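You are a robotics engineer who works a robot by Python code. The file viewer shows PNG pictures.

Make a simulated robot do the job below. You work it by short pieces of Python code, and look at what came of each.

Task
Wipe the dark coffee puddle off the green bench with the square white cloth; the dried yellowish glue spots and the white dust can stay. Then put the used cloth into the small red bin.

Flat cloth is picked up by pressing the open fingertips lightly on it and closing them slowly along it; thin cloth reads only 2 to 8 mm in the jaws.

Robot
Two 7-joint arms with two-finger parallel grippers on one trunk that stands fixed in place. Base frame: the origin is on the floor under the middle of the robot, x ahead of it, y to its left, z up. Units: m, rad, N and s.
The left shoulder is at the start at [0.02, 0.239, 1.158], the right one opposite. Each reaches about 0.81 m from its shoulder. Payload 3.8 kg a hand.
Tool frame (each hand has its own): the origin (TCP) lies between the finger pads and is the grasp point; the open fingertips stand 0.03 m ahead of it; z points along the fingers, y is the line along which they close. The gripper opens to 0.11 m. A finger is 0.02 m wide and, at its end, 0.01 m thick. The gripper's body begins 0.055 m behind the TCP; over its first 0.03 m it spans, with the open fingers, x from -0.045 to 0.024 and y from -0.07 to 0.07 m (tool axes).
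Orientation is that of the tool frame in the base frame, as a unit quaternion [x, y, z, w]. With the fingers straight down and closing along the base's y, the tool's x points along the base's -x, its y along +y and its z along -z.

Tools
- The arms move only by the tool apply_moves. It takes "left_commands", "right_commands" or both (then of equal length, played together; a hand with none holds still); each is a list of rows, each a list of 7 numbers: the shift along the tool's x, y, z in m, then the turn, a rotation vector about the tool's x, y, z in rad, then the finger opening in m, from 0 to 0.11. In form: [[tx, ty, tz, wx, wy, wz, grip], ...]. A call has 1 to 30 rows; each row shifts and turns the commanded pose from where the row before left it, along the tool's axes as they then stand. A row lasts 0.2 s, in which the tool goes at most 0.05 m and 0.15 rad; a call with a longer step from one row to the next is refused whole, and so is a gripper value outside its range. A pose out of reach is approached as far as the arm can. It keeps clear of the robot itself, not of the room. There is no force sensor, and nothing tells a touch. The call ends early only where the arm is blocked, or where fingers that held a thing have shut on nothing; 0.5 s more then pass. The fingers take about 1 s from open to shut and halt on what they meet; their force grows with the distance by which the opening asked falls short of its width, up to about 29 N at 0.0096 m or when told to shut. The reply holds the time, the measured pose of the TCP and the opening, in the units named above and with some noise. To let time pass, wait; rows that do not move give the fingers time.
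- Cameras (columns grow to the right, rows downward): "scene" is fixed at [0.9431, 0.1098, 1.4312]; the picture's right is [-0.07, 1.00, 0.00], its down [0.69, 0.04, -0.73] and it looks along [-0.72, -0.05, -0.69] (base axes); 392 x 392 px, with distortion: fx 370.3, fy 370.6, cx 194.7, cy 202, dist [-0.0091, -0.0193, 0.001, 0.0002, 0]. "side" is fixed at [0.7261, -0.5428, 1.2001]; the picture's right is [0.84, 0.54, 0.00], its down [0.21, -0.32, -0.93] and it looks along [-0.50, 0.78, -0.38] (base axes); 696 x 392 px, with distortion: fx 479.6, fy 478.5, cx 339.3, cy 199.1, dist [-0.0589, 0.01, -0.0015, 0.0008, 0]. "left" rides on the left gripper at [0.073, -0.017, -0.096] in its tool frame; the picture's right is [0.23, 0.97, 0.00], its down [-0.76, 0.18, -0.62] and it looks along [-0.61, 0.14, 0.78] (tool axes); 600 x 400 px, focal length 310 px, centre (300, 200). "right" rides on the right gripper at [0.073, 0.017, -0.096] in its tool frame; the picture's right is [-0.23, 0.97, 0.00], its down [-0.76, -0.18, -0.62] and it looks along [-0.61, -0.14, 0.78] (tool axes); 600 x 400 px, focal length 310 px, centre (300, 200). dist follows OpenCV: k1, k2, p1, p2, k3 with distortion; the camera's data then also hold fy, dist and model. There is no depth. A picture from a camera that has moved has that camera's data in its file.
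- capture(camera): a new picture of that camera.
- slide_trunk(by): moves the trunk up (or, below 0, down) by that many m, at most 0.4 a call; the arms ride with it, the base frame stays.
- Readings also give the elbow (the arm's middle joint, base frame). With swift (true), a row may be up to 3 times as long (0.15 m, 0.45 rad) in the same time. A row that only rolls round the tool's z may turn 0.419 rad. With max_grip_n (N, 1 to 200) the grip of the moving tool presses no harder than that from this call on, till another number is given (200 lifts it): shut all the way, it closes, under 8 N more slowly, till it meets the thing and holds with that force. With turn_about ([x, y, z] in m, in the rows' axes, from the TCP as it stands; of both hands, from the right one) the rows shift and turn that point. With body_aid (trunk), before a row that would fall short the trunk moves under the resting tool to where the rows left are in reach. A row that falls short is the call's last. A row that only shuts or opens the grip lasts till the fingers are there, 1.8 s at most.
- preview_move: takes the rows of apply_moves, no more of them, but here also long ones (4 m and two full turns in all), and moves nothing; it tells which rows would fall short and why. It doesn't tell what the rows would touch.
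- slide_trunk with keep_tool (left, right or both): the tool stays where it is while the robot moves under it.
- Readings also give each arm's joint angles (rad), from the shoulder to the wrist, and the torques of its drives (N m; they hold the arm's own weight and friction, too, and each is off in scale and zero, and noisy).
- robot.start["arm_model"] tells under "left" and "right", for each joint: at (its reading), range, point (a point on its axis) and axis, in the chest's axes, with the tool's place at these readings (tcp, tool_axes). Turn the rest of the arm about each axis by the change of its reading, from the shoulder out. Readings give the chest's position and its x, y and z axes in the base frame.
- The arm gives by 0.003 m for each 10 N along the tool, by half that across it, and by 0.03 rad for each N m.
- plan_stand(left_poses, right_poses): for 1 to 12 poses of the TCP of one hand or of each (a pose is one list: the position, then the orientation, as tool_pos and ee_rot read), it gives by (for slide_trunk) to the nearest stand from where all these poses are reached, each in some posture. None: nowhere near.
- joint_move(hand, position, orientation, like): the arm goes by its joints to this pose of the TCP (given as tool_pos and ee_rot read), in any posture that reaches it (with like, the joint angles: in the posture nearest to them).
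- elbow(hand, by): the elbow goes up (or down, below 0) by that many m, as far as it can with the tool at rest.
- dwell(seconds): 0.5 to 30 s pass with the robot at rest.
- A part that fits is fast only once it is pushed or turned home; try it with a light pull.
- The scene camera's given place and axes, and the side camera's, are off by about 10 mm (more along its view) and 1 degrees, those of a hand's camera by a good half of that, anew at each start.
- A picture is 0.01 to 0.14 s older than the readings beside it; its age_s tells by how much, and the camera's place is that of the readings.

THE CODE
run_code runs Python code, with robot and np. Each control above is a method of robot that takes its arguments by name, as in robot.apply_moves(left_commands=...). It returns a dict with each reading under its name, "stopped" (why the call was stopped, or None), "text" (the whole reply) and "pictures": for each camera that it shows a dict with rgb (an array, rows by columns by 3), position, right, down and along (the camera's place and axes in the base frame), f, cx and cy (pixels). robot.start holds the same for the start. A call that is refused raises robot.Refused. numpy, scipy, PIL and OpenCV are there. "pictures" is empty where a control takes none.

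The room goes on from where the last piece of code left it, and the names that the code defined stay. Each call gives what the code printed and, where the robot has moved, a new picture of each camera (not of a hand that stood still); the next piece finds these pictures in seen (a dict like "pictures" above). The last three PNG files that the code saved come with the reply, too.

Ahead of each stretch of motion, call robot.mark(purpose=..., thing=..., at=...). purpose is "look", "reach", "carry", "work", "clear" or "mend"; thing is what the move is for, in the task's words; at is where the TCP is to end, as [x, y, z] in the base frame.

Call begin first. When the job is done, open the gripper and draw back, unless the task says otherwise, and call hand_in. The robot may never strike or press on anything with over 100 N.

Request:
begin()

```text
The code runs in /workdir/runs/start0.
clock: 0.0
left_tool_pos: [0.4953, 0.3097, 1.1308]
left_ee_rot: [-0.001, 1.0, 0.0, 0.0]
left_gripper_width: 0.11
left_joint angles: [1.676, 0.792, -1.211, 1.428, -1.557, 2.011, -2.489]
left_joint torques: [19.56, -2.04, 4.98, -0.29, -0.03, 0.02, -0.14]
left_elbow: [0.2606, 0.4472, 1.1947]
right_tool_pos: [0.5348, -0.158, 1.0758]
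right_ee_rot: [0.0, 1.0, 0.001, 0.0]
right_gripper_width: 0.1099
right_joint angles: [1.613, 0.445, -1.286, 1.292, -1.618, 1.871, -2.297]
right_joint torques: [18.73, -1.32, 5.72, -0.74, -0.33, 0.13, -0.09]
right_elbow: [0.3235, -0.3514, 1.1787]
trunk travel left (down, up): [-0.255, 0.315]
chest position: [-0.0001, 0.0005, 1.1573]
chest axes: [[1.0, 0.0, 0.0], [0.0, 1.0, 0.0], [0.0, 0.0, 1.0]]
at 0 s; pictures: scene, right, left, side
```

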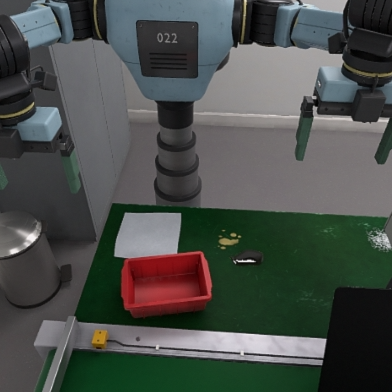

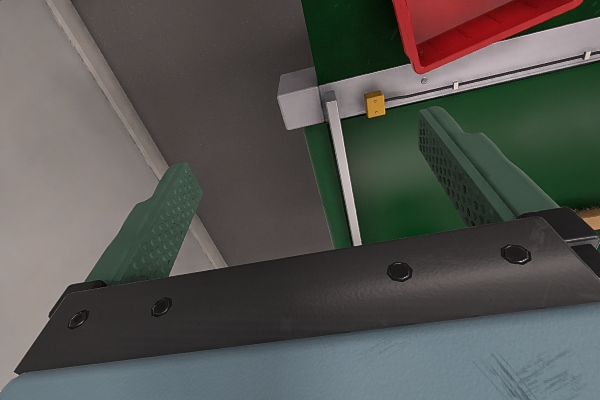

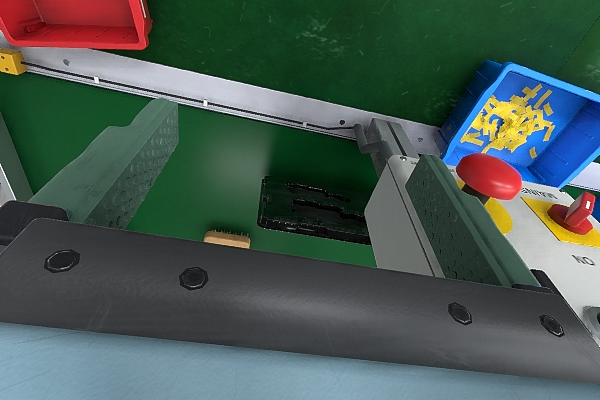

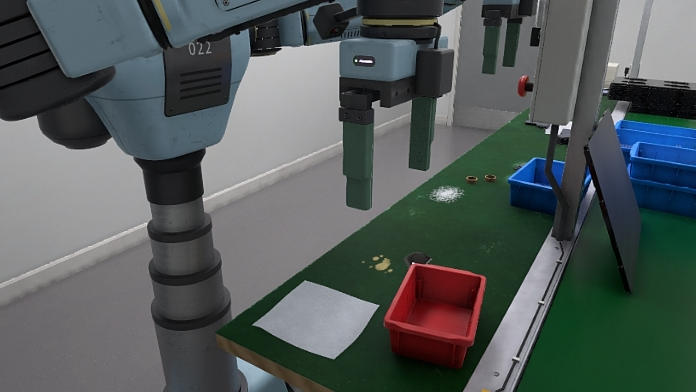

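```python
from PIL import Image
import cv2
S=robot.start
print(S.keys())
for k,p in S['pictures'].items():
    print(k,{a:(b if a!='rgb' else b.shape) for a,b in p.items()})
print(S['arm_model'])
def crop(p,box,s,name):
    im=Image.fromarray(p['rgb']).crop(box); im=im.resize((int(im.width*s),int(im.height*s)),Image.BICUBIC); im.save(name)
crop(S['pictures']['scene'],(90,190,290,330),6,'a.png')
crop(S['pictures']['side'],(200,230,510,392),4,'b.png')
```

```text
dict_keys(['stopped', 'text', 'clock', 'left_tool_pos', 'left_ee_rot', 'left_gripper_width', 'left_joint angles', 'left_joint torques', 'left_elbow', 'right_tool_pos', 'right_ee_rot', 'right_gripper_width', 'right_joint angles', 'right_joint torques', 'right_elbow', 'trunk travel left (down, up)', 'chest position', 'chest axes', 'pictures', 'arm_model'])
scene {'position': array([0.9431, 0.1098, 1.4312]), 'right': array([-0.0652,  0.9979,  0.    ]), 'down': array([ 0.687 ,  0.0449, -0.7253]), 'along': array([-0.7238, -0.0473, -0.6884]), 'f': 370.3, 'cx': 194.7, 'cy': 202.0, 'fy': 370.6, 'dist': array([-0.0091, -0.0193,  0.001 ,  0.0002,  0.    ]), 'model': 'radial', 'age_s': 0.041, 'rgb': (392, 392, 3)}
right {'position': array([ 0.4615, -0.1426,  1.1723]), 'right': array([2.269e-01, 9.740e-01, 1.000e-04]), 'down': array([ 0.7621, -0.1776,  0.6227]), 'along': array([ 0.6064, -0.1412, -0.7825]), 'f': 310.5, 'cx': 300.0, 'cy': 200.0, 'age_s': 0.029, 'rgb': (400, 600, 3)}
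left {'position': array([0.4226, 0.2916, 1.2272]), 'right': array([-0.228 ,  0.9736, -0.0012]), 'down': array([0.7617, 0.1792, 0.6227]), 'along': array([ 0.6065,  0.1411, -0.7825]), 'f': 310.5, 'cx': 300.0, 'cy': 200.0, 'age_s': 0.025, 'rgb': (400, 600, 3)}
side {'position': array([ 0.7261, -0.5428,  1.2001]), 'right': array([0.839 , 0.5441, 0.    ]), 'down': array([ 0.2051, -0.3163, -0.9262]), 'along': array([-0.504 ,  0.7771, -0.3769]), 'f': 479.6, 'cx': 339.3, 'cy': 199.1, 'fy': 478.5, 'dist': array([-0.0589,  0.01  , -0.0015,  0.0008,  0.    ]), 'model': 'radial', 'age_s': 0.04, 'rgb': (392, 696, 3)}
{'left': {'at': [1.67482, 0.79168, -1.21143, 1.42785, -1.55631, 2.00992, -2.48814], 'range': [[-1.15192, 2.96706], [-0.40143, 2.56563], [-2.56563, 2.56563], [0.03491, 2.51327], [-2.86234, 2.86234], [-2.00713, 2.00713], [-3.00197, 3.00197]], 'point': [[0.02, 0.1698, 0.0], [0.02, 0.2388, 0.0], [0.0876, 0.3076, 0.0071], [0.2638, 0.4488, 0.0359], [0.3501, 0.42, 0.0768], [0.4957, 0.3088, 0.1628], [0.4956, 0.3088, 0.1078]], 'axis': [[0.0, -1.0, 0.0], [-0.1039, 0.0, 0.9946], [-0.6988, -0.7116, -0.073], [0.3461, -0.2471, -0.9051], [-0.7192, 0.5496, -0.4251], [0.6075, 0.7943, -0.0006], [0.0004, 0.0005, 1.0]], 'slides': [False, False, False, False, False, False, False], 'tcp': [0.4956, 0.3087, -0.0272], 'tool_axes': [[-1.0, -0.0006, 0.0004], [-0.0006, 1.0, -0.0005], [-0.0004, -0.0005, -1.0]]}, 'right': {'at': [1.61303, 0.44471, -1.28683, 1.29137, -1.61827, 1.87152, -2.29668], 'range': [[-1.15192, 2.96706], [-0.40143, 2.56563], [-2.56563, 2.56563], [0.03491, 2.51327], [-2.86234, 2.86234], [-2.00713, 2.00713], [-3.00197, 3.00197]], 'point': [[0.02, -0.1698, 0.0], [0.02, -0.2388, 0.0], [0.1072, -0.2804, 0.0037], [0.3226, -0.3519, 0.0211], [0.4054, -0.3031, 0.0479], [0.5337, -0.1586,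 0.1079], [0.5337, -0.1586, 0.0529]], 'axis': [[0.0, -1.0, 0.0], [0.0421, 0.0, -0.9991], [0.9019, -0.4302, 0.038], [-0.1609, -0.2529, 0.954], [0.634, 0.7143, 0.2963], [-0.7479, 0.6638, 0.0001], [0.0, 0.0002, -1.0]], 'slides': [False, False, False, False, False, False, False], 'tcp': [0.5337, -0.1586, -0.0821], 'tool_axes': [[-1.0, 0.0, 0.0], [0.0, 1.0, 0.0002], [0.0, 0.0002, -1.0]]}}
at 0 s; pictures: a.png, b.png
```

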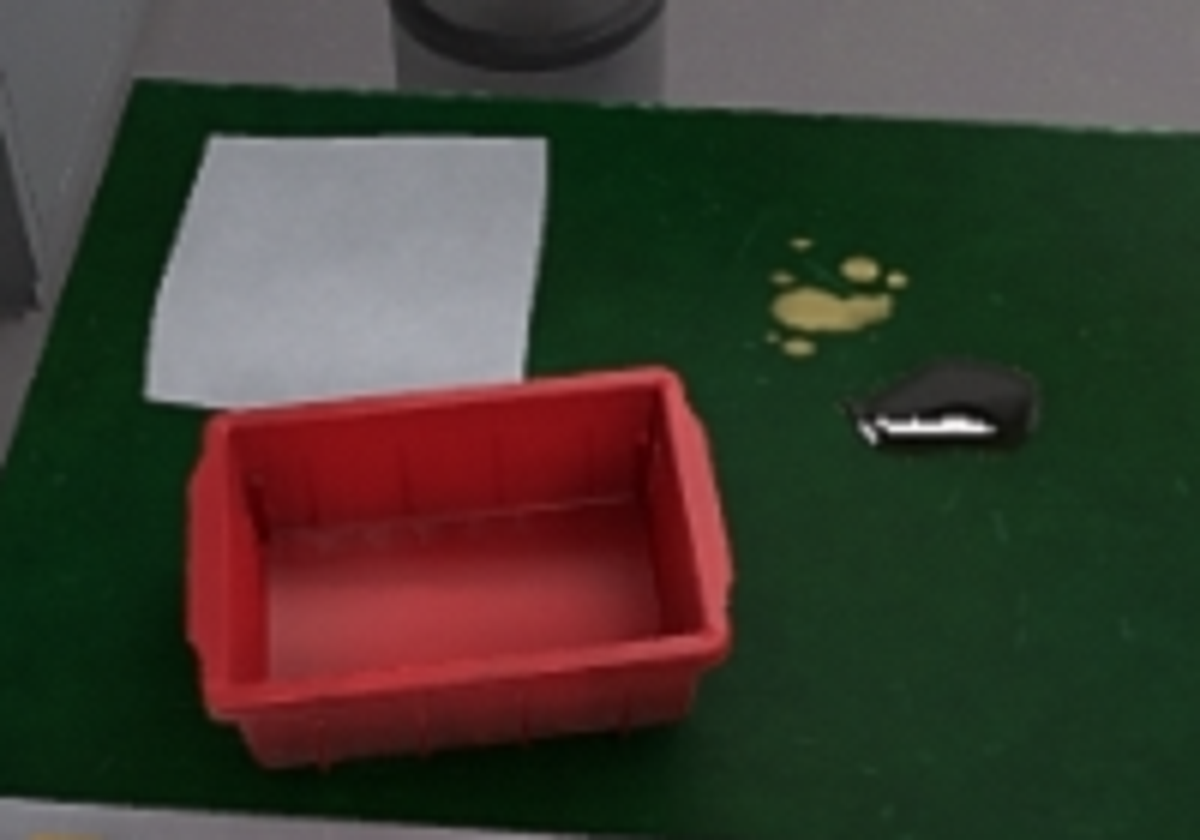

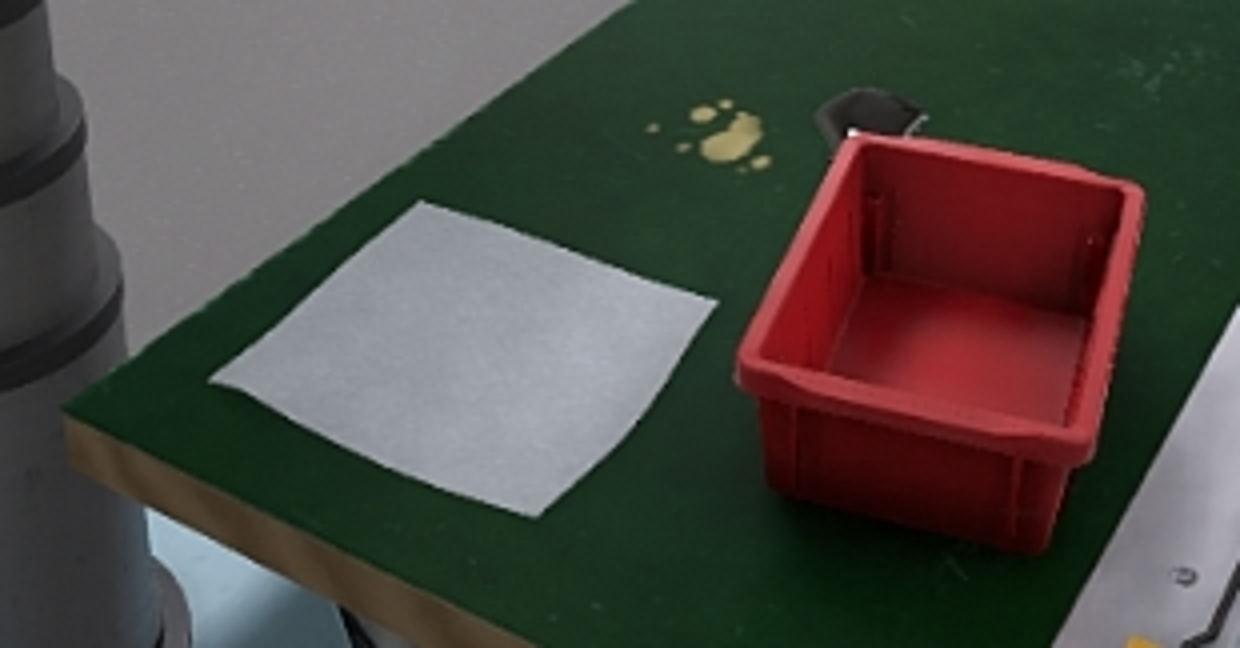

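```python
def ray(p,u,v):
    if 'dist' in p:
        K=np.array([[p['f'],0,p['cx']],[0,p.get('fy',p['f']),p['cy']],[0,0,1]])
        x,y=cv2.undistortPoints(np.array([[[u,v]]],float),K,np.array(p['dist']))[0,0]
    else:
        x=(u-p['cx'])/p['f'];y=(v-p['cy'])/p['f']
    d=np.array(p['along'])+x*np.array(p['right'])+y*np.array(p['down'])
    return np.array(p['position']),d/np.linalg.norm(d)
def tri(rs):
    A=np.zeros((3,3));b=np.zeros(3)
    for o,d in rs:
        M=np.eye(3)-np.outer(d,d);A+=M;b+=M@o
    X=np.linalg.solve(A,b)
    return X,[float(np.linalg.norm(np.cross(X-o,d))) for o,d in rs]
def onz(p,u,v,z):
    o,d=ray(p,u,v);return o+d*(z-o[2])/d[2]
def proj(p,X):
    d=np.array(X)-p['position'];z=d@p['along'];x=d@p['right']/z;y=d@p['down']/z
    if 'dist' in p:
        k1,k2,p1,p2,k3=p['dist'];r=x*x+y*y;q=1+k1*r+k2*r*r+k3*r**3
        x,y=x*q+2*p1*x*y+p2*(r+2*x*x),y*q+p1*(r+2*y*y)+2*p2*x*y
    return np.array([p['cx']+p['f']*x,p['cy']+p.get('fy',p['f'])*y])
P0=S['pictures']
sc=lambda X,Y:(90+X/6-.5,190+Y/6-.5)
sd=lambda X,Y:(200+X/4-.5,230+Y/4-.5)
pairs={'benchcorner':((135,78),(62,408)),'cl_nearR':((210,135),(208,379)),'cl_nearL':((547,139),(421,200)),'cl_farR':((144,398),(536,518)),
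'glue big':((815,312),(728,146)),'glue1':((860,268),(703,114)),'glue2':((799,347),(761,162)),'glue3':((801,243),(653,128)),'glue4':((897,279),(725,104)),
'binrim nearR':((215,415),(738,358)),'binrim nearL':((675,370),(852,135)),'binrim farL':((725,645),(1142,185)),'binrim farR':((213,707),(1090,448)),'binfoot farR':((262,768),(1045,553))}
for k,(a,b) in pairs.items():
    X,e=tri([ray(P0['scene'],*sc(*a)),ray(P0['side'],*sd(*b))]);print(k,X.round(4),np.round(e,4))
crop(P0['right'],(250,0,600,200),3.5,'a.png')
crop(P0['scene'],(20,240,392,392),4,'b.png')
crop(P0['side'],(380,100,696,392),3.5,'c.png')
```

```text
benchcorner [ 0.2507 -0.1554  0.7518] [0.0039 0.0039]
cl_nearR [ 0.2864 -0.1142  0.7544] [0.0041 0.0041]
cl_nearL [0.28   0.0303 0.7561] [0.0033 0.0033]
cl_farR [ 0.4317 -0.1106  0.7556] [0.006 0.006]
glue big [0.3699 0.1448 0.7564] [0.0037 0.0037]
glue1 [0.3468 0.1627 0.7578] [0.0037 0.0037]
glue2 [0.3898 0.1386 0.7577] [0.0042 0.0042]
glue3 [0.3337 0.139  0.7571] [0.0033 0.0033]
glue4 [0.3508 0.1775 0.7573] [0.0034 0.0034]
binrim nearR [ 0.4828 -0.0651  0.8146] [0.0061 0.0061]
binrim nearL [0.4516 0.0926 0.8141] [0.0055 0.0055]
binrim farL [0.5634 0.1135 0.8166] [0.0062 0.0062]
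binrim farR [ 0.5953 -0.0443  0.8128] [0.0079 0.0079]
binfoot farR [ 0.5843 -0.0371  0.7589] [0.007 0.007]
at 0 s; pictures: a.png, b.png, c.png
```

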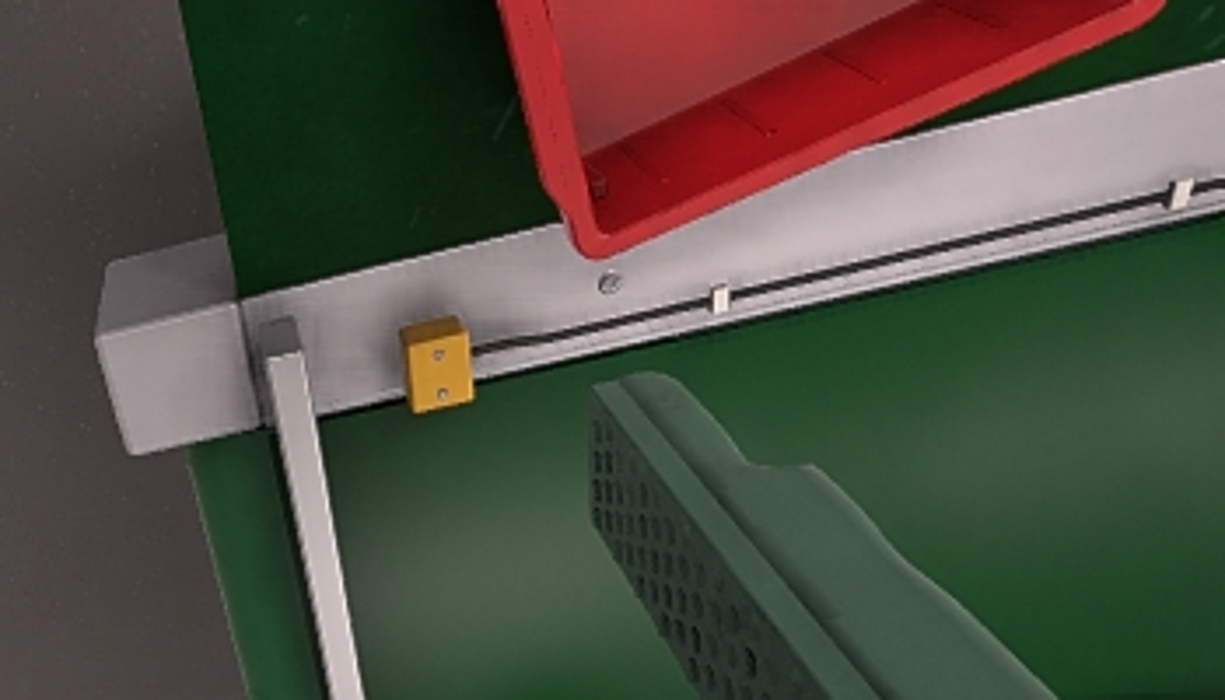

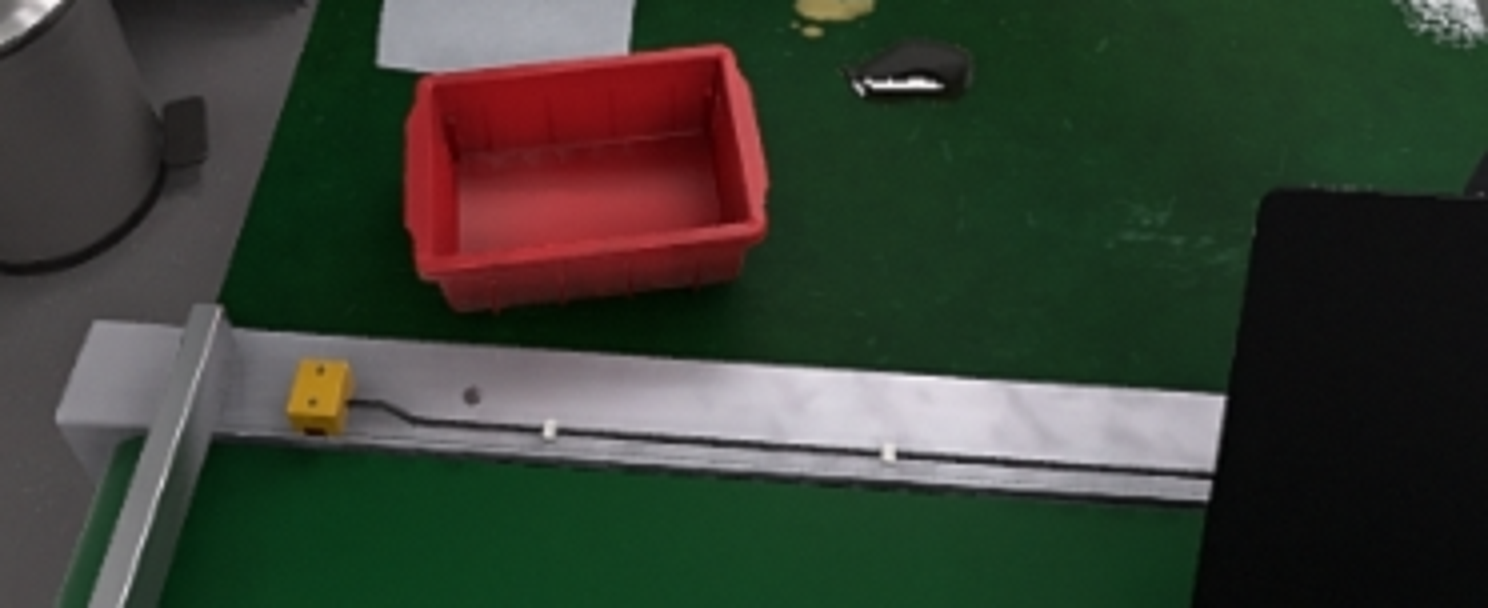

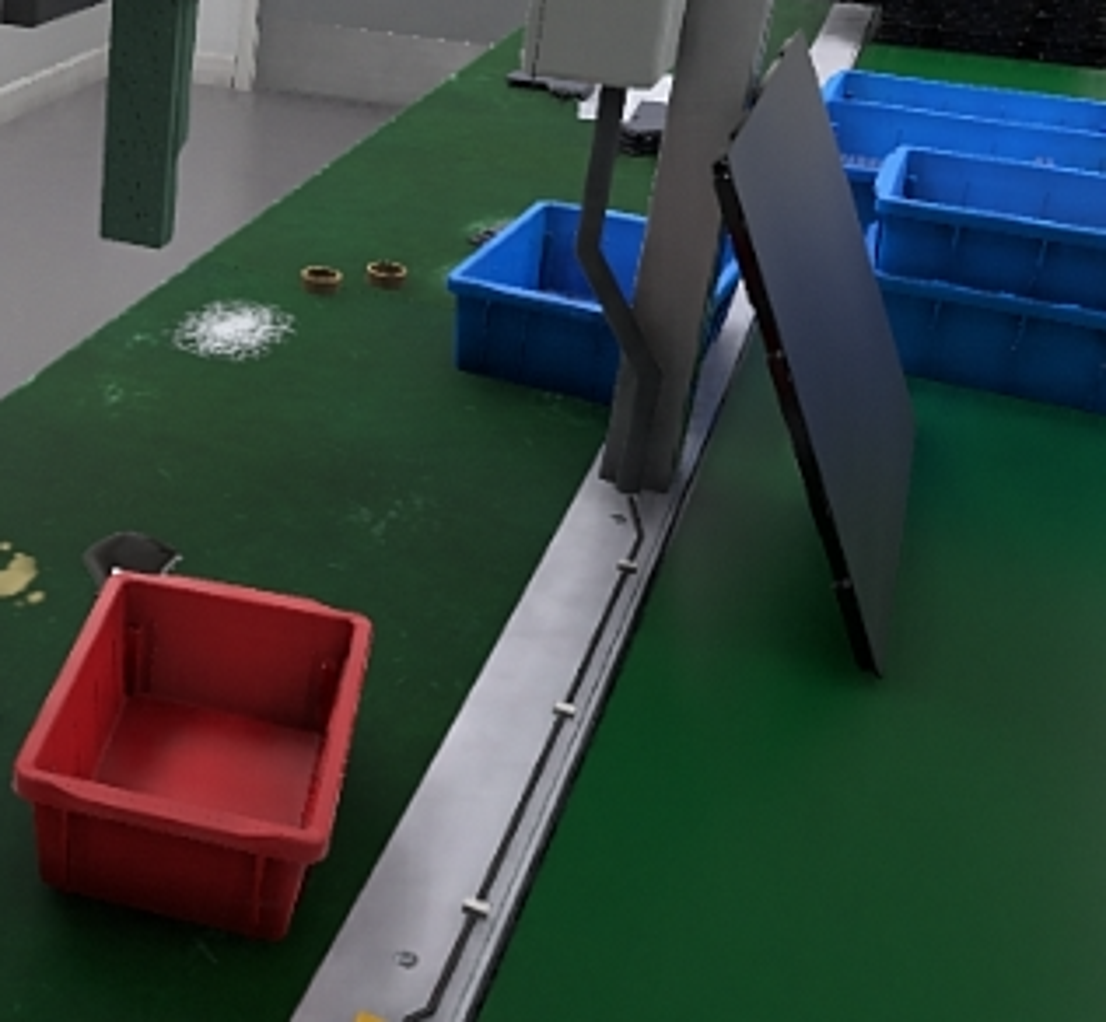

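```python
from scipy.spatial.transform import Rotation as Rot, Slerp
from PIL import ImageDraw
def tips(r,h):
    p=np.array(r[h+'_tool_pos']);R=Rot.from_quat(r[h+'_ee_rot']);w=r[h+'_gripper_width']
    return [p+R.apply([x,s*(w/2+t),0.03]) for s in(-1,1) for x in(-.01,.01) for t in(0,.01)]
def cropm(p,box,s,name,pts=()):
    im=Image.fromarray(p['rgb']).crop(box); im=im.resize((int(im.width*s),int(im.height*s)),Image.BICUBIC)
    d=ImageDraw.Draw(im)
    for X in pts:
        u,v=proj(p,X);u=(u+.5-box[0])*s;v=(v+.5-box[1])*s;d.ellipse([u-2,v-2,u+2,v+2],fill=(255,0,255))
    im.save(name)
T=tips(S,'right')+tips(S,'left')
cropm(P0['side'],(320,30,540,230),5,'a.png',T)
cropm(P0['scene'],(0,110,392,210),4,'b.png',T)
for uv in [(845,405),(870,445),(940,362),(1000,365),(1040,395),(1025,445),(940,447)]:
    print(onz(P0['scene'],*sc(*uv),0.756).round(3))
def Ryaw(deg): return Rot.from_euler('z',deg,degrees=True)*Rot.from_quat([0,1,0,0])
def rows_from(p,R,poses):
    rows=[]
    for q,Q,g in poses:
        rows.append(list(R.inv().apply(np.array(q)-p))+list((R.inv()*Q).as_rotvec())+[g]);p=np.array(q);R=Q
    return [[float(x) for x in r] for r in rows]
for h in('right','left'):
  for yaw in (92,2,-88):
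    poses=[([.357,-.04,.89],Ryaw(yaw),.07),([.357,-.04,.78],Ryaw(yaw),.07),([.357,-.04,.88],Ryaw(yaw),.07),([.35,.19,.88],Ryaw(yaw),.07),([.35,.22,.78],Ryaw(yaw),.07),([.49,.23,.78],Ryaw(yaw),.07),([.45,.19,.92],Ryaw(yaw),.07),([.52,.025,.92],Ryaw(yaw+9),.07)]
    r=robot.preview_move(**{h+'_commands':rows_from(np.array(S[h+'_tool_pos']),Rot.from_quat(S[h+'_ee_rot']),poses)})
    print(h,yaw,r['text'])
```

```text
[0.41  0.157 0.756]
[0.429 0.166 0.756]
[0.387 0.194 0.756]
[0.387 0.217 0.756]
[0.401 0.231 0.756]
[0.425 0.224 0.756]
[0.428 0.192 0.756]
right 92 right hand would fall short: row 1, 2, 3, 4, 5, 6, 7, 8 (row 1: joint 7 at its end (1 is at the shoulder); short by 0.048 m and 0.262 rad; another posture of the arm reaches the last pose; with body_aid the robot looks for a place from which the rows are in reach)
right 2 right hand would fall short: row 5, 6, 7 (row 5: the arm would meet the robot's body; short by 0.061 m and 0.0 rad; another posture of the arm reaches the last pose; with body_aid the robot looks for a place from which the rows are in reach)
right -88 right hand would fall short: row 5, 6, 7 (row 5: the arm would meet the robot's body; short by 0.064 m and 0.0 rad; another posture of the arm reaches the last pose; with body_aid the robot looks for a place from which the rows are in reach)
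left 92 every row is in reach
left 2 every row is in reach
left -88 left hand would fall short: row 1, 2, 3, 4, 5, 6, 7, 8 (row 1: joint 7 at its end (1 is at the shoulder); short by 0.017 m and 0.052 rad; another posture of the arm reaches the last pose; with body_aid the robot looks for a place from which the rows are in reach)
at 0 s; pictures: scene, side, a.png, b.png
```

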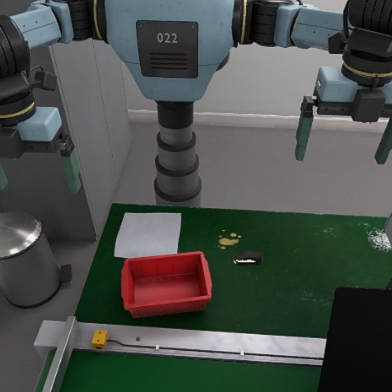

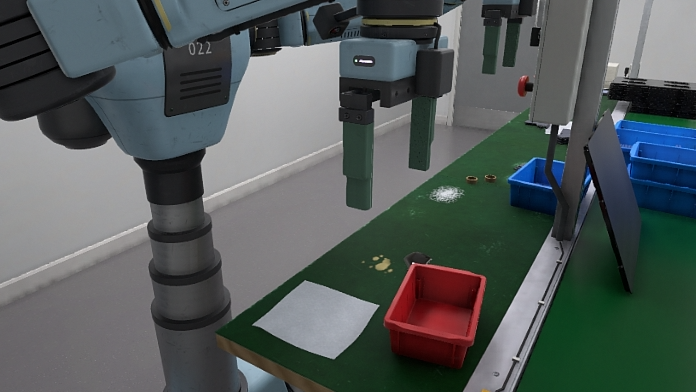

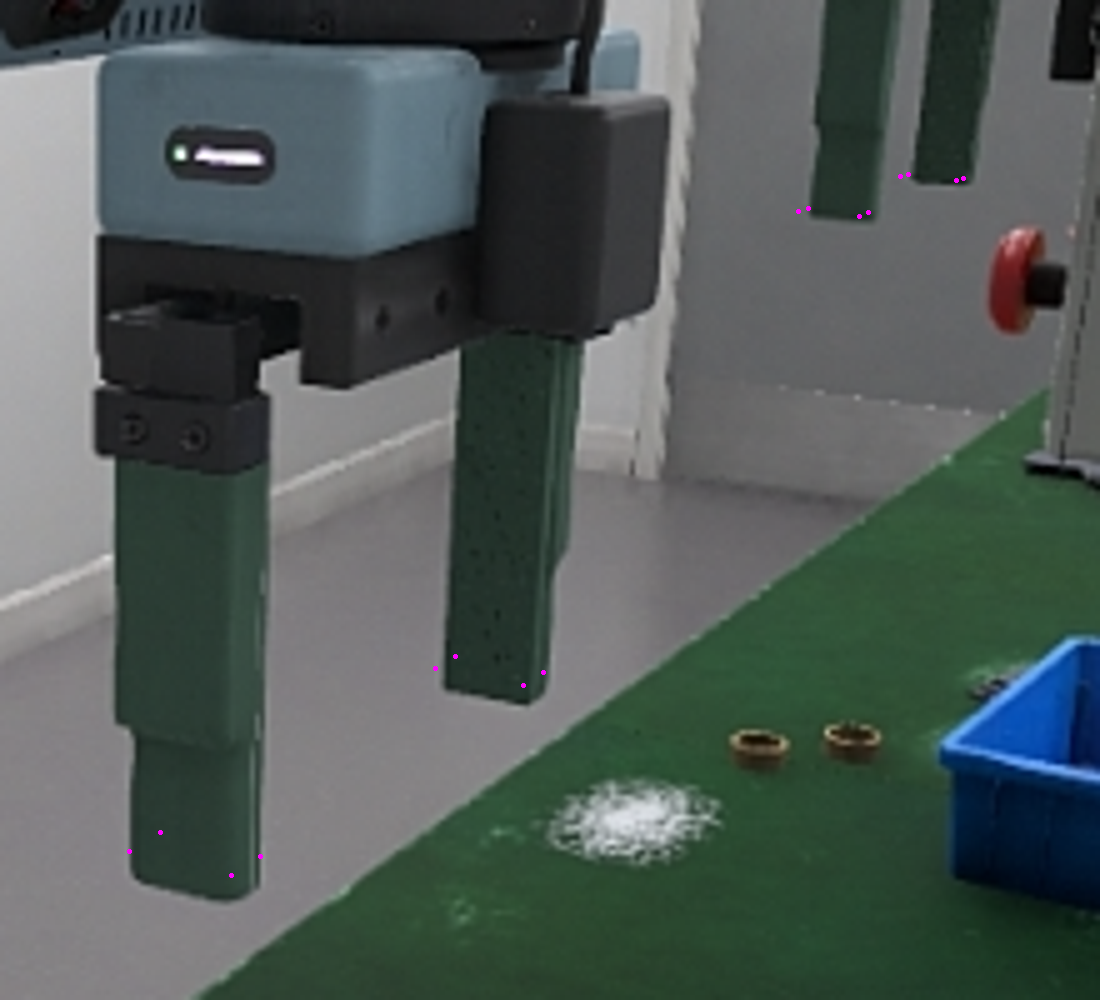

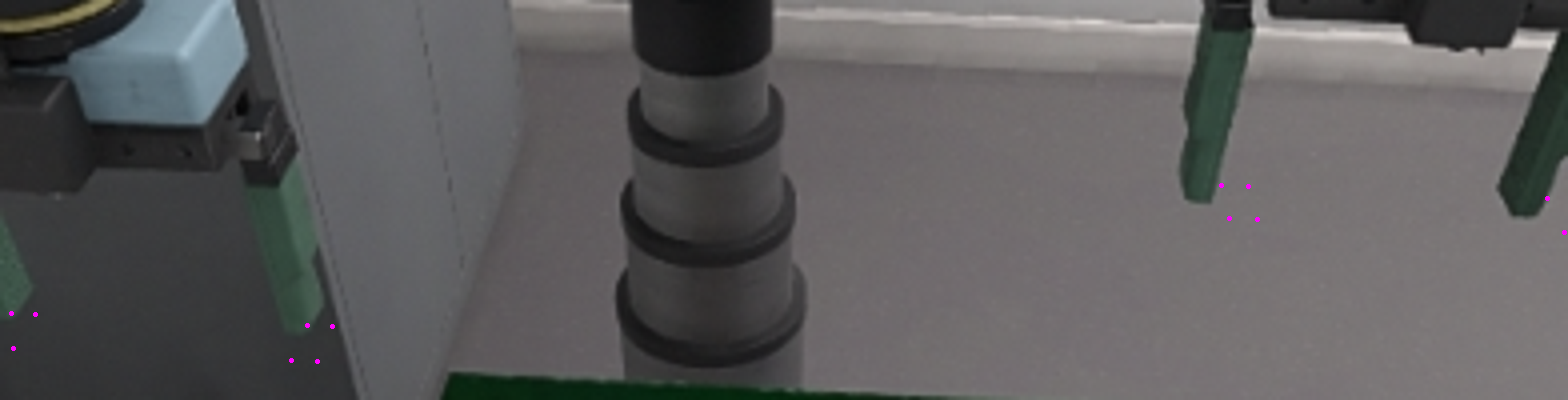

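```python
from scipy.optimize import least_squares
def C(o,s): return lambda X,Y:(o[0]+X/s-.5,o[1]+Y/s-.5)
def tip(r,h,s,x,t):
    p=np.array(r[h+'_tool_pos']);R=Rot.from_quat(r[h+'_ee_rot']);w=r[h+'_gripper_width']
    return p+R.apply([x,s*(w/2+t),0.03])
a=C((320,30),5);b=C((0,110),4)
known=[('side',tip(S,'right',-1,.01,.01),a(130,880)),('side',tip(S,'right',-1,-.01,.01),a(235,903)),('side',tip(S,'right',-1,-.01,0),a(261,885)),
('side',tip(S,'right',1,.01,0),a(444,688)),('side',tip(S,'right',1,-.01,0),a(528,705)),
('side',tip(S,'left',-1,.01,.01),a(810,216)),('side',tip(S,'left',-1,-.01,.01),a(870,221)),('side',tip(S,'left',1,.01,0),a(913,181)),('side',tip(S,'left',1,-.01,0),a(967,185)),
('scene',tip(S,'right',1,-.01,0),b(284,333)),('scene',tip(S,'right',1,-.01,.01),b(309,334)),('scene',tip(S,'left',-1,-.01,.01),b(1186,202)),('scene',tip(S,'left',-1,-.01,0),b(1213,203)),('scene',tip(S,'left',1,-.01,0),b(1512,216)),('scene',tip(S,'left',1,-.01,.01),b(1537,217))]
rr=C((250,0),3.5);s2=C((20,240),4);d2=C((380,100),3.5)
obs={k:[('scene',sc(*v[0])),('side',sd(*v[1]))] for k,v in pairs.items() if not k.startswith('bin')}
obs['screw']=[('right',rr(609,283)),('scene',s2(472,396)),('side',d2(406,959)),('left',(66,62))]
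obs['clip1']=[('right',rr(720,298)),('scene',s2(549,429)),('side',d2(475,907)),('left',(96,79))]
obs['clip2']=[('right',rr(1181,193)),('scene',s2(888,453)),('side',d2(564,709)),('left',(205.5,103))]
obs['clip3']=[('side',d2(627,566)),('left',(305,124))]
obs['screw2']=[('side',d2(619,518)),('left',(342,122))]
obs['y1']=[('right',rr(438,355)),('scene',s2(320,371))]
obs['y2']=[('right',rr(443,393)),('scene',s2(312,402))]
views={k:(k,P0[k]) for k in P0}
cams=['scene','side','left','right']
def adj(p,c):
    M=np.array([p['right'],p['down'],p['along']]).T
    q=dict(p);q['position']=np.array(p['position'])+M@c[:3];N=M@Rot.from_rotvec(c[3:]).as_matrix()
    q['right'],q['down'],q['along']=N.T;return q
def BA(zprior=None):
    names=list(obs)
    X0=[tri([ray(views[v][1],*uv) for v,uv in obs[n]])[0] for n in names]
    def f(x):
        cs={c:x[6*i:6*i+6] for i,c in enumerate(cams)};zb=x[24];X=x[25:].reshape(-1,3);r=[]
        V={v:adj(p,cs[c]) for v,(c,p) in views.items()}
        for c in cams:
            k=1 if c in('scene','side') else .55
            r+=list(cs[c]/(k*np.array([.006,.006,.01,.011,.011,.011])))
        for v,Y,uv in known: r+=list((proj(V[v],Y)-uv)/1.0)
        for n,Y in zip(names,X):
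            for v,uv in obs[n]: r+=list((proj(V[v],Y)-uv)/.6)
            if n.startswith('glue') or n=='benchcorner': r.append((Y[2]-zb)/.0005)
        if zprior: r.append((zb-zprior)/.0005)
        return np.array(r)
    o=least_squares(f,np.r_[np.zeros(24),.755,np.ravel(X0)],x_scale=.01)
    cov=np.linalg.inv(o.jac.T@o.jac)
    print('rms',np.sqrt(np.mean(o.fun**2)),'max',abs(o.fun).max(),'zb',o.x[24],'+-',cov[24,24]**.5)
    for n,Y in zip(names,o.x[25:].reshape(-1,3)):print(n,Y.round(4))
    return {c:o.x[6*i:6*i+6] for i,c in enumerate(cams)},o.x[24]
cal,zb=BA()
print({k:v.round(4) for k,v in cal.items()})
A={k:adj(P0[k],cal[k]) for k in P0}
for k,(a,b) in pairs.items():
    if k.startswith('bin'):
        X,e=tri([ray(A['scene'],*sc(*a)),ray(A['side'],*sd(*b))]);print(k,X.round(4),np.round(e,4))
for uv in [(845,405),(870,445),(940,362),(1000,365),(1040,395),(1025,445),(940,447)]:
    print(onz(A['scene'],*sc(*uv),zb).round(3))
print(onz(A['side'],*sd(719,301),zb))
```

```text
rms 0.4353651365248023 max 2.3915670933642166 zb 0.7463053878612919 +- 0.0022907857810700585
benchcorner [ 0.2482 -0.1505  0.7462]
cl_nearR [ 0.2831 -0.1079  0.7473]
cl_nearL [0.2741 0.0402 0.7471]
cl_farR [ 0.4312 -0.1033  0.7479]
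glue big [0.3647 0.1584 0.7463]
glue1 [0.3402 0.1774 0.7464]
glue2 [0.3846 0.1528 0.7464]
glue3 [0.3271 0.1527 0.7463]
glue4 [0.3444 0.1924 0.7463]
screw [ 0.6295 -0.0106  0.7488]
clip1 [0.6442 0.0297 0.7516]
clip2 [0.6441 0.1908 0.7509]
clip3 [0.6435 0.3522 0.75  ]
screw2 [0.6278 0.4114 0.7479]
y1 [ 0.6332 -0.0805  0.7716]
y2 [ 0.6487 -0.08    0.7718]
{'scene': array([ 0.008 ,  0.0143, -0.0197,  0.0091,  0.0031, -0.0063]), 'side': array([ 0.0007, -0.0077,  0.0031, -0.0077, -0.0024, -0.0036]), 'left': array([ 0.0005,  0.004 ,  0.0022, -0.007 ,  0.0007,  0.0006]), 'right': array([ 0.0001,  0.0008, -0.0017, -0.0004,  0.0003,  0.0036])}
binrim nearR [ 0.4829 -0.0571  0.8079] [0.0001 0.0001]
binrim nearL [0.449  0.1046 0.8055] [0.0002 0.0002]
binrim farL [0.5636 0.127  0.8079] [0.0002 0.0002]
binrim farR [ 0.5977 -0.0346  0.8057] [0.0007 0.0007]
binfoot farR [ 0.5864 -0.0268  0.7506] [0.0002 0.0002]
[0.413 0.171 0.746]
[0.432 0.18  0.746]
[0.388 0.209 0.746]
[0.388 0.233 0.746]
[0.402 0.247 0.746]
[0.427 0.24  0.746]
[0.431 0.207 0.746]
[0.42091797 0.04680234 0.74630539]
at 0 s; pictures: none, as the robot has not moved
```

```python
from scipy.interpolate import CubicSpline
cur={'p':np.array(S['left_tool_pos']),'R':Rot.from_quat(S['left_ee_rot']),'g':0.11}
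def show(r):
    print('t',r['clock'],'stop',r['stopped'],'pos',r['left_tool_pos'],'cmd',cur['p'].round(4),'rot',r['left_ee_rot'],'w',r['left_gripper_width'],'\n  tq',r['left_joint torques'],'q',r['left_joint angles'],'chest',r['chest position'])
def play(poses,**kw):
    r=robot.apply_moves(left_commands=rows_from(cur['p'],cur['R'],poses),**kw)
    cur['p'],cur['R'],cur['g']=np.array(poses[-1][0]),poses[-1][1],poses[-1][2]
    show(r);return r
def bez(ctrl,n,R1=None,g1=None):
    pts=np.array([cur['p']]+[np.array(c,float) for c in ctrl]);R1=cur['R'] if R1 is None else R1;g1=cur['g'] if g1 is None else g1
    sl=Slerp([0,1],Rot.concatenate([cur['R'],R1]));out=[]
    for i in range(1,n+1):
        t=i/n;s=t*t*(3-2*t);q=pts.copy()
        while len(q)>1:q=q[:-1]*(1-s)+q[1:]*s
        out.append((q[0],sl(s),cur['g']+(g1-cur['g'])*s))
    return out
robot.mark(purpose='reach',thing='square white cloth',at=[.352,-.031,.776])
r1=play(bez([[.38,.05,1.0],[.352,-.031,.92],[.352,-.031,.85]],17,Ryaw(3),.07))
```

```text
Traceback (most recent call last):
  File "code5", line 19, in <module>
    r1=play(bez([[.38,.05,1.0],[.352,-.031,.92],[.352,-.031,.85]],17,Ryaw(3),.07))
  File "code5", line 7, in play
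    r=robot.apply_moves(left_commands=rows_from(cur['p'],cur['R'],poses),**kw)
Refused: row 5 steps farther than a row can; nothing moved
at 0 s; pictures: scene, side
```

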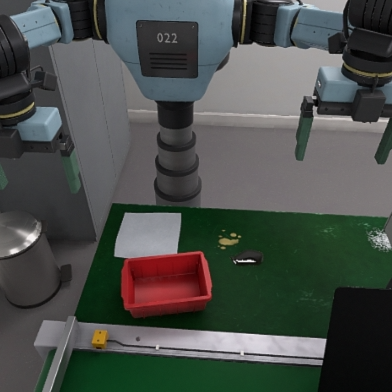

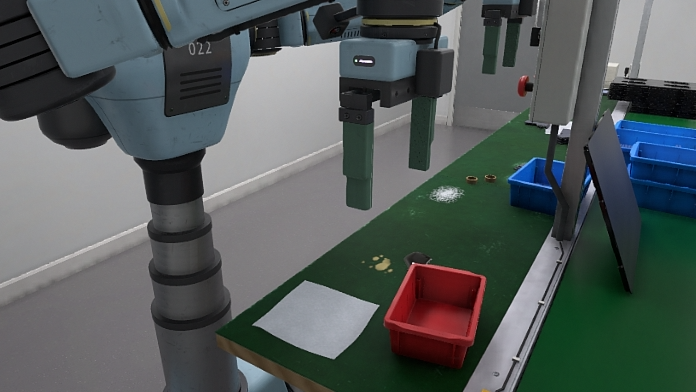

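```python
def bez(ctrl,n,R1=None,g1=None):
    pts=np.array([cur['p']]+[np.array(c,float) for c in ctrl]);R1=cur['R'] if R1 is None else R1;g1=cur['g'] if g1 is None else g1
    sl=Slerp([0,1],Rot.concatenate([cur['R'],R1]));out=[];D=[]
    for s in np.linspace(0,1,400):
        q=pts.copy()
        while len(q)>1:q=q[:-1]*(1-s)+q[1:]*s
        D.append(q[0])
    D=np.array(D);L=np.r_[0,np.cumsum(np.linalg.norm(np.diff(D,axis=0),axis=1))]
    for i in range(1,n+1):
        t=i/n;s=t*t*(3-2*t)
        out.append((np.array([np.interp(s*L[-1],L,D[:,k]) for k in range(3)]),sl(s),cur['g']+(g1-cur['g'])*s))
    return out
robot.mark(purpose='reach',thing='square white cloth',at=[.352,-.031,.85])
r1=play(bez([[.38,.05,1.0],[.352,-.031,.92],[.352,-.031,.85]],17,Ryaw(3),.07))
```

```text
t 3.9 stop None pos [0.3522, -0.0317, 0.8497] cmd [ 0.352 -0.031  0.85 ] rot [-0.023, 1.0, 0.002, -0.002] w 0.0701 
  tq [18.07, -2.37, 5.47, 0.53, -0.08, -0.06, -0.17] q [1.389, 0.159, -1.742, 1.74, -1.778, 1.41, -1.482] chest [-0.0001, 0.0005, 1.1576]
at 4 s; pictures: scene, left, side
```

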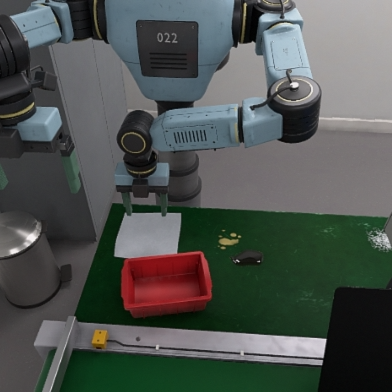

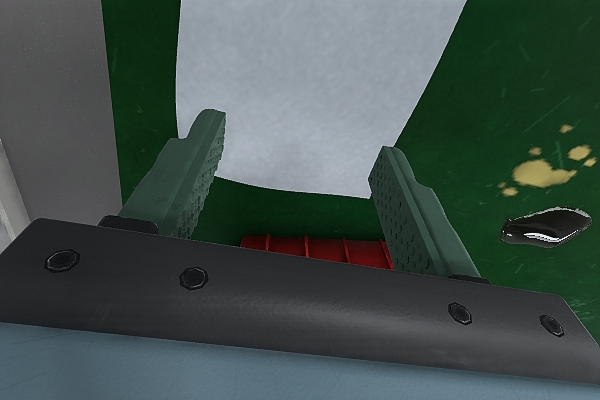

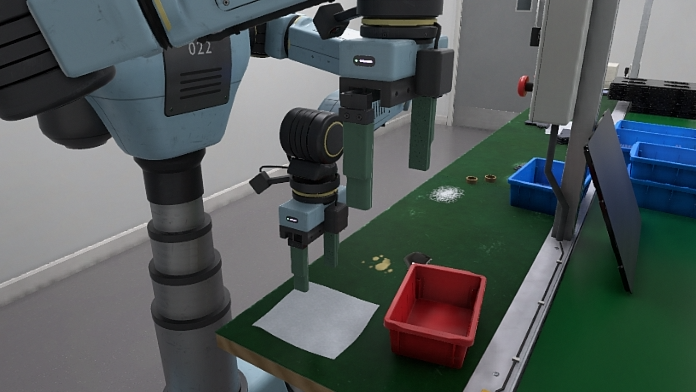

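```python
P1=dict(seen)
A1={k:adj(P1[k],cal[k]) for k in P1}
T=tips(r1,'left')
cropm(A1['side'],(270,230,400,320),9,'a.png',T)
cropm(A1['scene'],(105,175,195,235),12,'b.png',T)
G=[[0.3647,0.1584,0.7463],[0.3402,0.1774,0.7464],[0.3846,0.1528,0.7464],[0.3271,0.1527,0.7463],[0.3444,0.1924,0.7463]]
cropm(A1['left'],(470,110,600,260),7,'c.png',G)
```

```text
at 4 s; pictures: a.png, b.png, c.png
```

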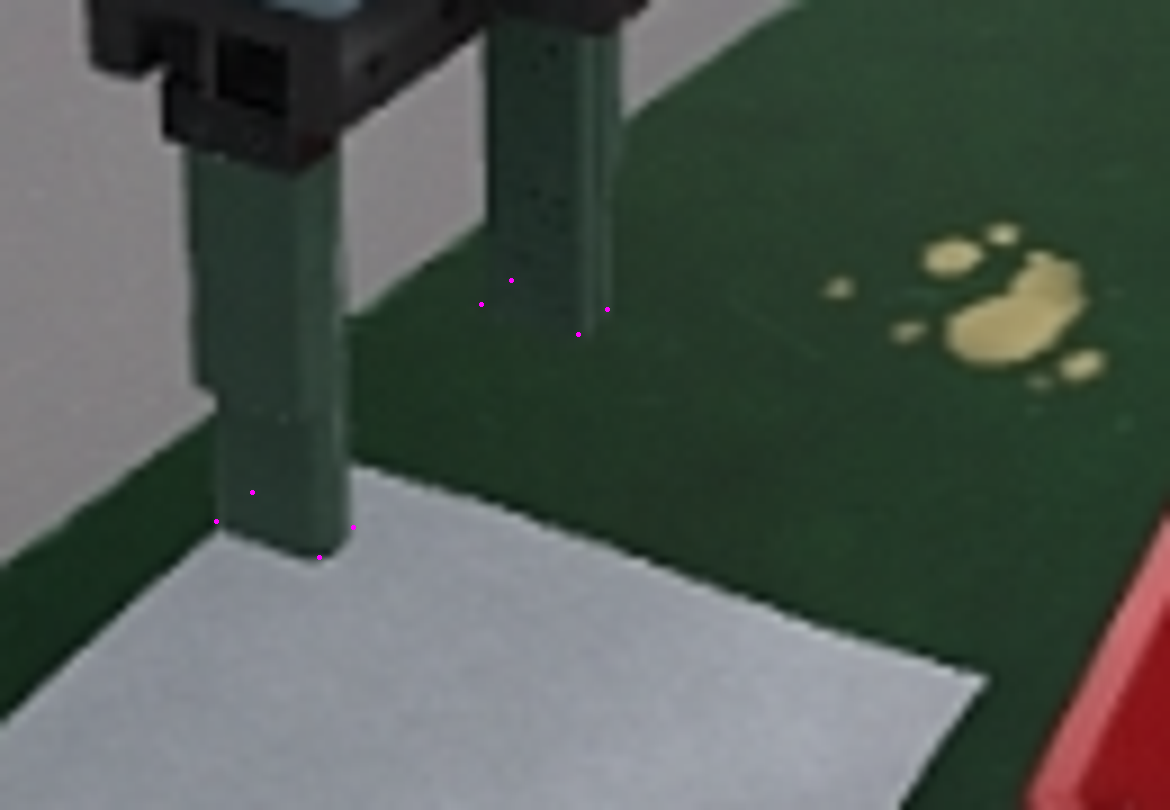

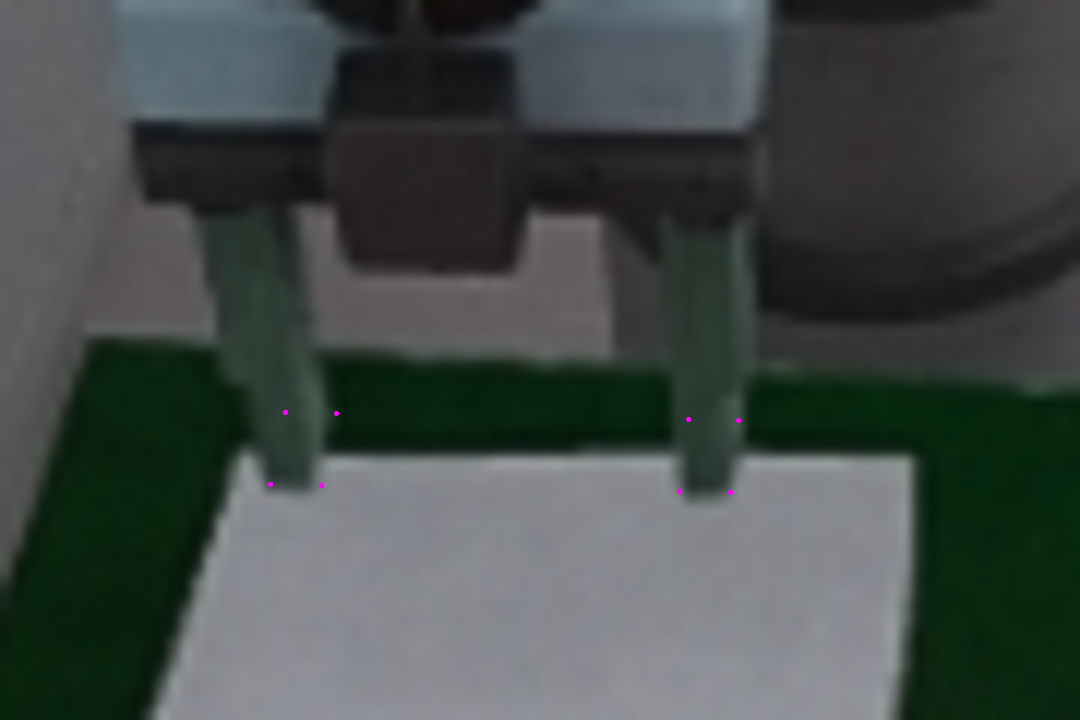

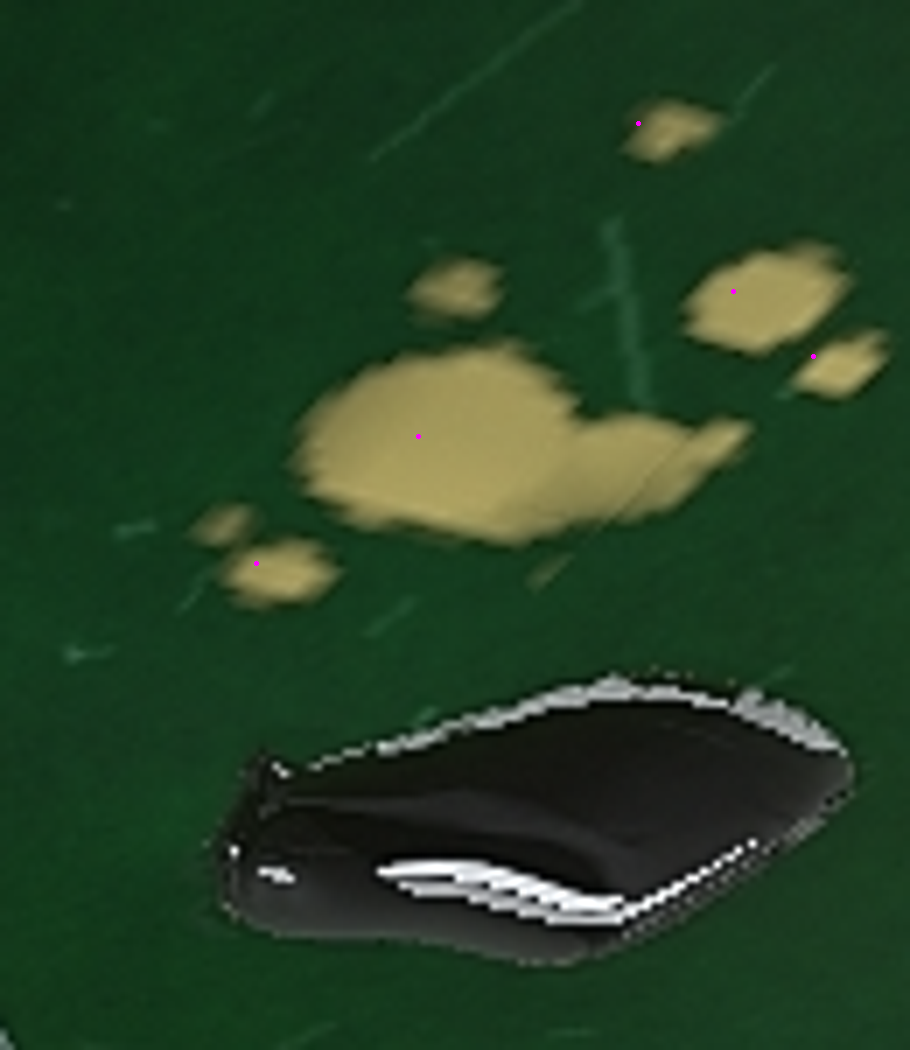

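```python
views['l1']=('left',P1['left'])
c=C((470,110),7);a=C((270,230),9);b=C((105,175),12)
obs['glue1'].append(('l1',c(766,298)));obs['glue2'].append(('l1',c(280,572)));obs['glue3'].append(('l1',c(671,130)));obs['glue4'].append(('l1',c(840,365)))
known+=[('side',tip(r1,'left',-1,.01,.01),a(218,527)),('side',tip(r1,'left',-1,-.01,.01),a(322,562)),('side',tip(r1,'left',-1,-.01,0),a(352,533)),
('scene',tip(r1,'left',-1,-.01,.005),b(291,490)),('scene',tip(r1,'left',1,-.01,.005),b(706,499))]
cal,zb=BA()
A1={k:adj(P1[k],cal[k]) for k in P1}
pud=[onz(A1['left'],*c(*uv),zb) for uv in [(260,755),(220,890),(280,935),(550,965),(850,780),(760,695),(615,675)]]
print(np.round(pud,3))
```

```text
rms 0.41794220901043533 max 2.588886508755163 zb 0.7472201533498863 +- 0.0013123936642032072
benchcorner [ 0.2477 -0.15    0.7471]
cl_nearR [ 0.2827 -0.1075  0.7482]
cl_nearL [0.2736 0.0405 0.7481]
cl_farR [ 0.4306 -0.1029  0.7485]
glue big [0.3643 0.1585 0.7472]
glue1 [0.3396 0.1777 0.7473]
glue2 [0.3841 0.1529 0.7473]
glue3 [0.3267 0.153  0.7473]
glue4 [0.3441 0.1922 0.7472]
screw [ 0.6286 -0.0105  0.749 ]
clip1 [0.6434 0.0297 0.7518]
clip2 [0.6433 0.1906 0.7513]
clip3 [0.6426 0.351  0.7508]
screw2 [0.627  0.4099 0.7488]
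y1 [ 0.6324 -0.0803  0.7718]
y2 [ 0.6479 -0.0798  0.772 ]
[[0.409 0.17  0.747]
 [0.43  0.181 0.747]
 [0.436 0.194 0.747]
 [0.431 0.233 0.747]
 [0.392 0.244 0.747]
 [0.384 0.222 0.747]
 [0.386 0.202 0.747]]
at 4 s; pictures: none, as the robot has not moved
```

```python
robot.mark(purpose='reach',thing='square white cloth',at=[.352,-.031,.7762])
r2=play(bez([[.352,-.031,.7762]],8))
```

```text
t 5.9 stop None pos [0.3525, -0.0322, 0.7813] cmd [ 0.352  -0.031   0.7762] rot [-0.025, 1.0, 0.0, 0.001] w 0.0698 
  tq [13.91, -2.87, 3.26, -0.14, -0.09, -0.49, 0.16] q [1.278, 0.133, -1.827, 1.632, -1.89, 1.306, -1.51] chest [-0.0006, 0.0007, 1.1577]
at 6 s; pictures: scene, left, side
```

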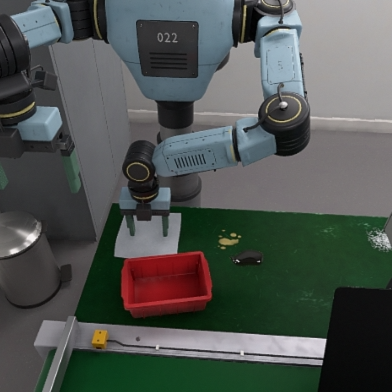

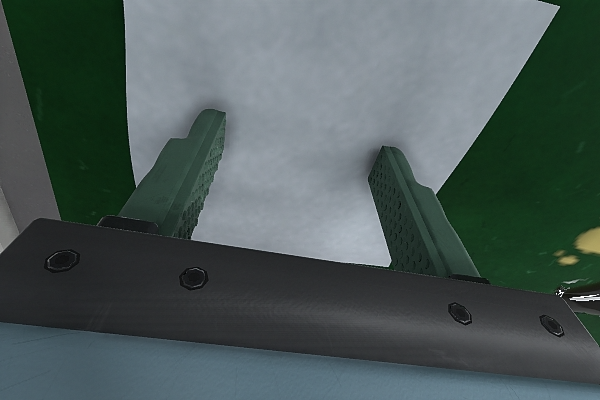

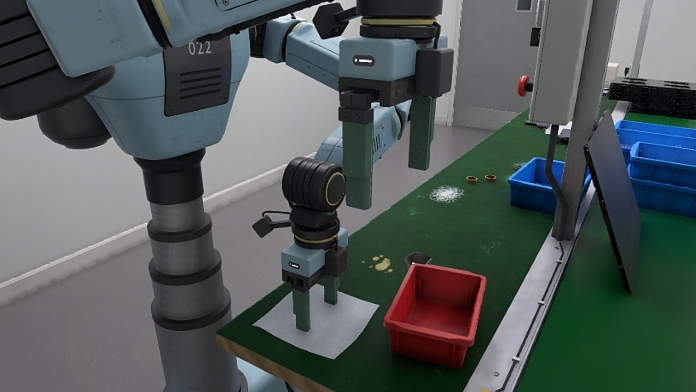

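```python
robot.mark(purpose='reach',thing='square white cloth',at=[.352,-.031,.779])
gs=np.linspace(.07,.014,9)[1:].tolist()+[0.0,0.0]
zs=[.7775,.7785]+[.7785]*4+[.779]*4
r3=play([(np.array([.352,-.031,z]),cur['R'],g) for z,g in zip(zs,gs)])
```

```text
t 9.4 stop None pos [0.3517, -0.0312, 0.7806] cmd [ 0.352 -0.031  0.779] rot [-0.028, 1.0, 0.001, 0.002] w 0.0017 
  tq [15.12, -4.5, 4.08, 1.14, 0.21, -0.74, -0.08] q [1.279, 0.133, -1.829, 1.637, -1.895, 1.307, -1.499] chest [-0.0003, 0.0007, 1.1576]
at 9 s; pictures: scene, left, side
```

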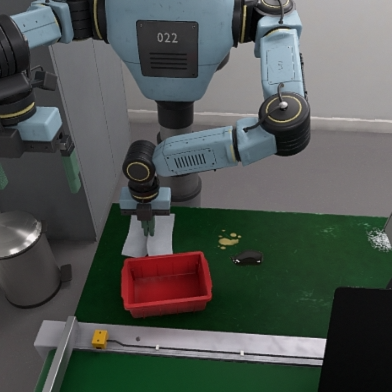

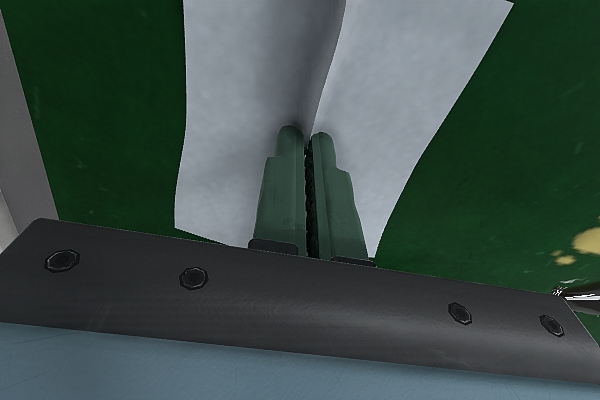

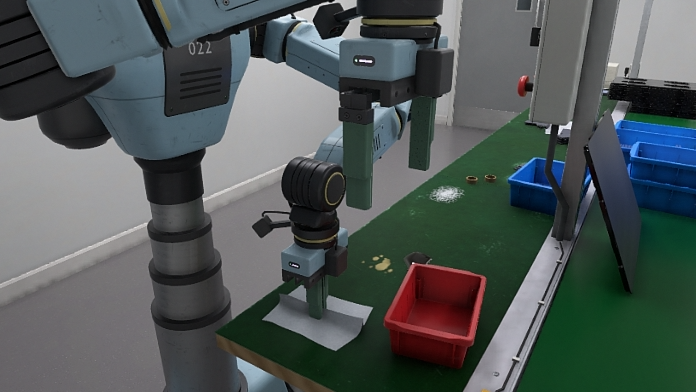

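```python
crop(seen['side'],(250,260,400,370),7,'a.png')
crop(seen['left'],(220,60,400,240),5,'b.png')
crop(seen['scene'],(105,195,195,275),10,'c.png')
```

```text
at 9 s; pictures: a.png, b.png, c.png
```

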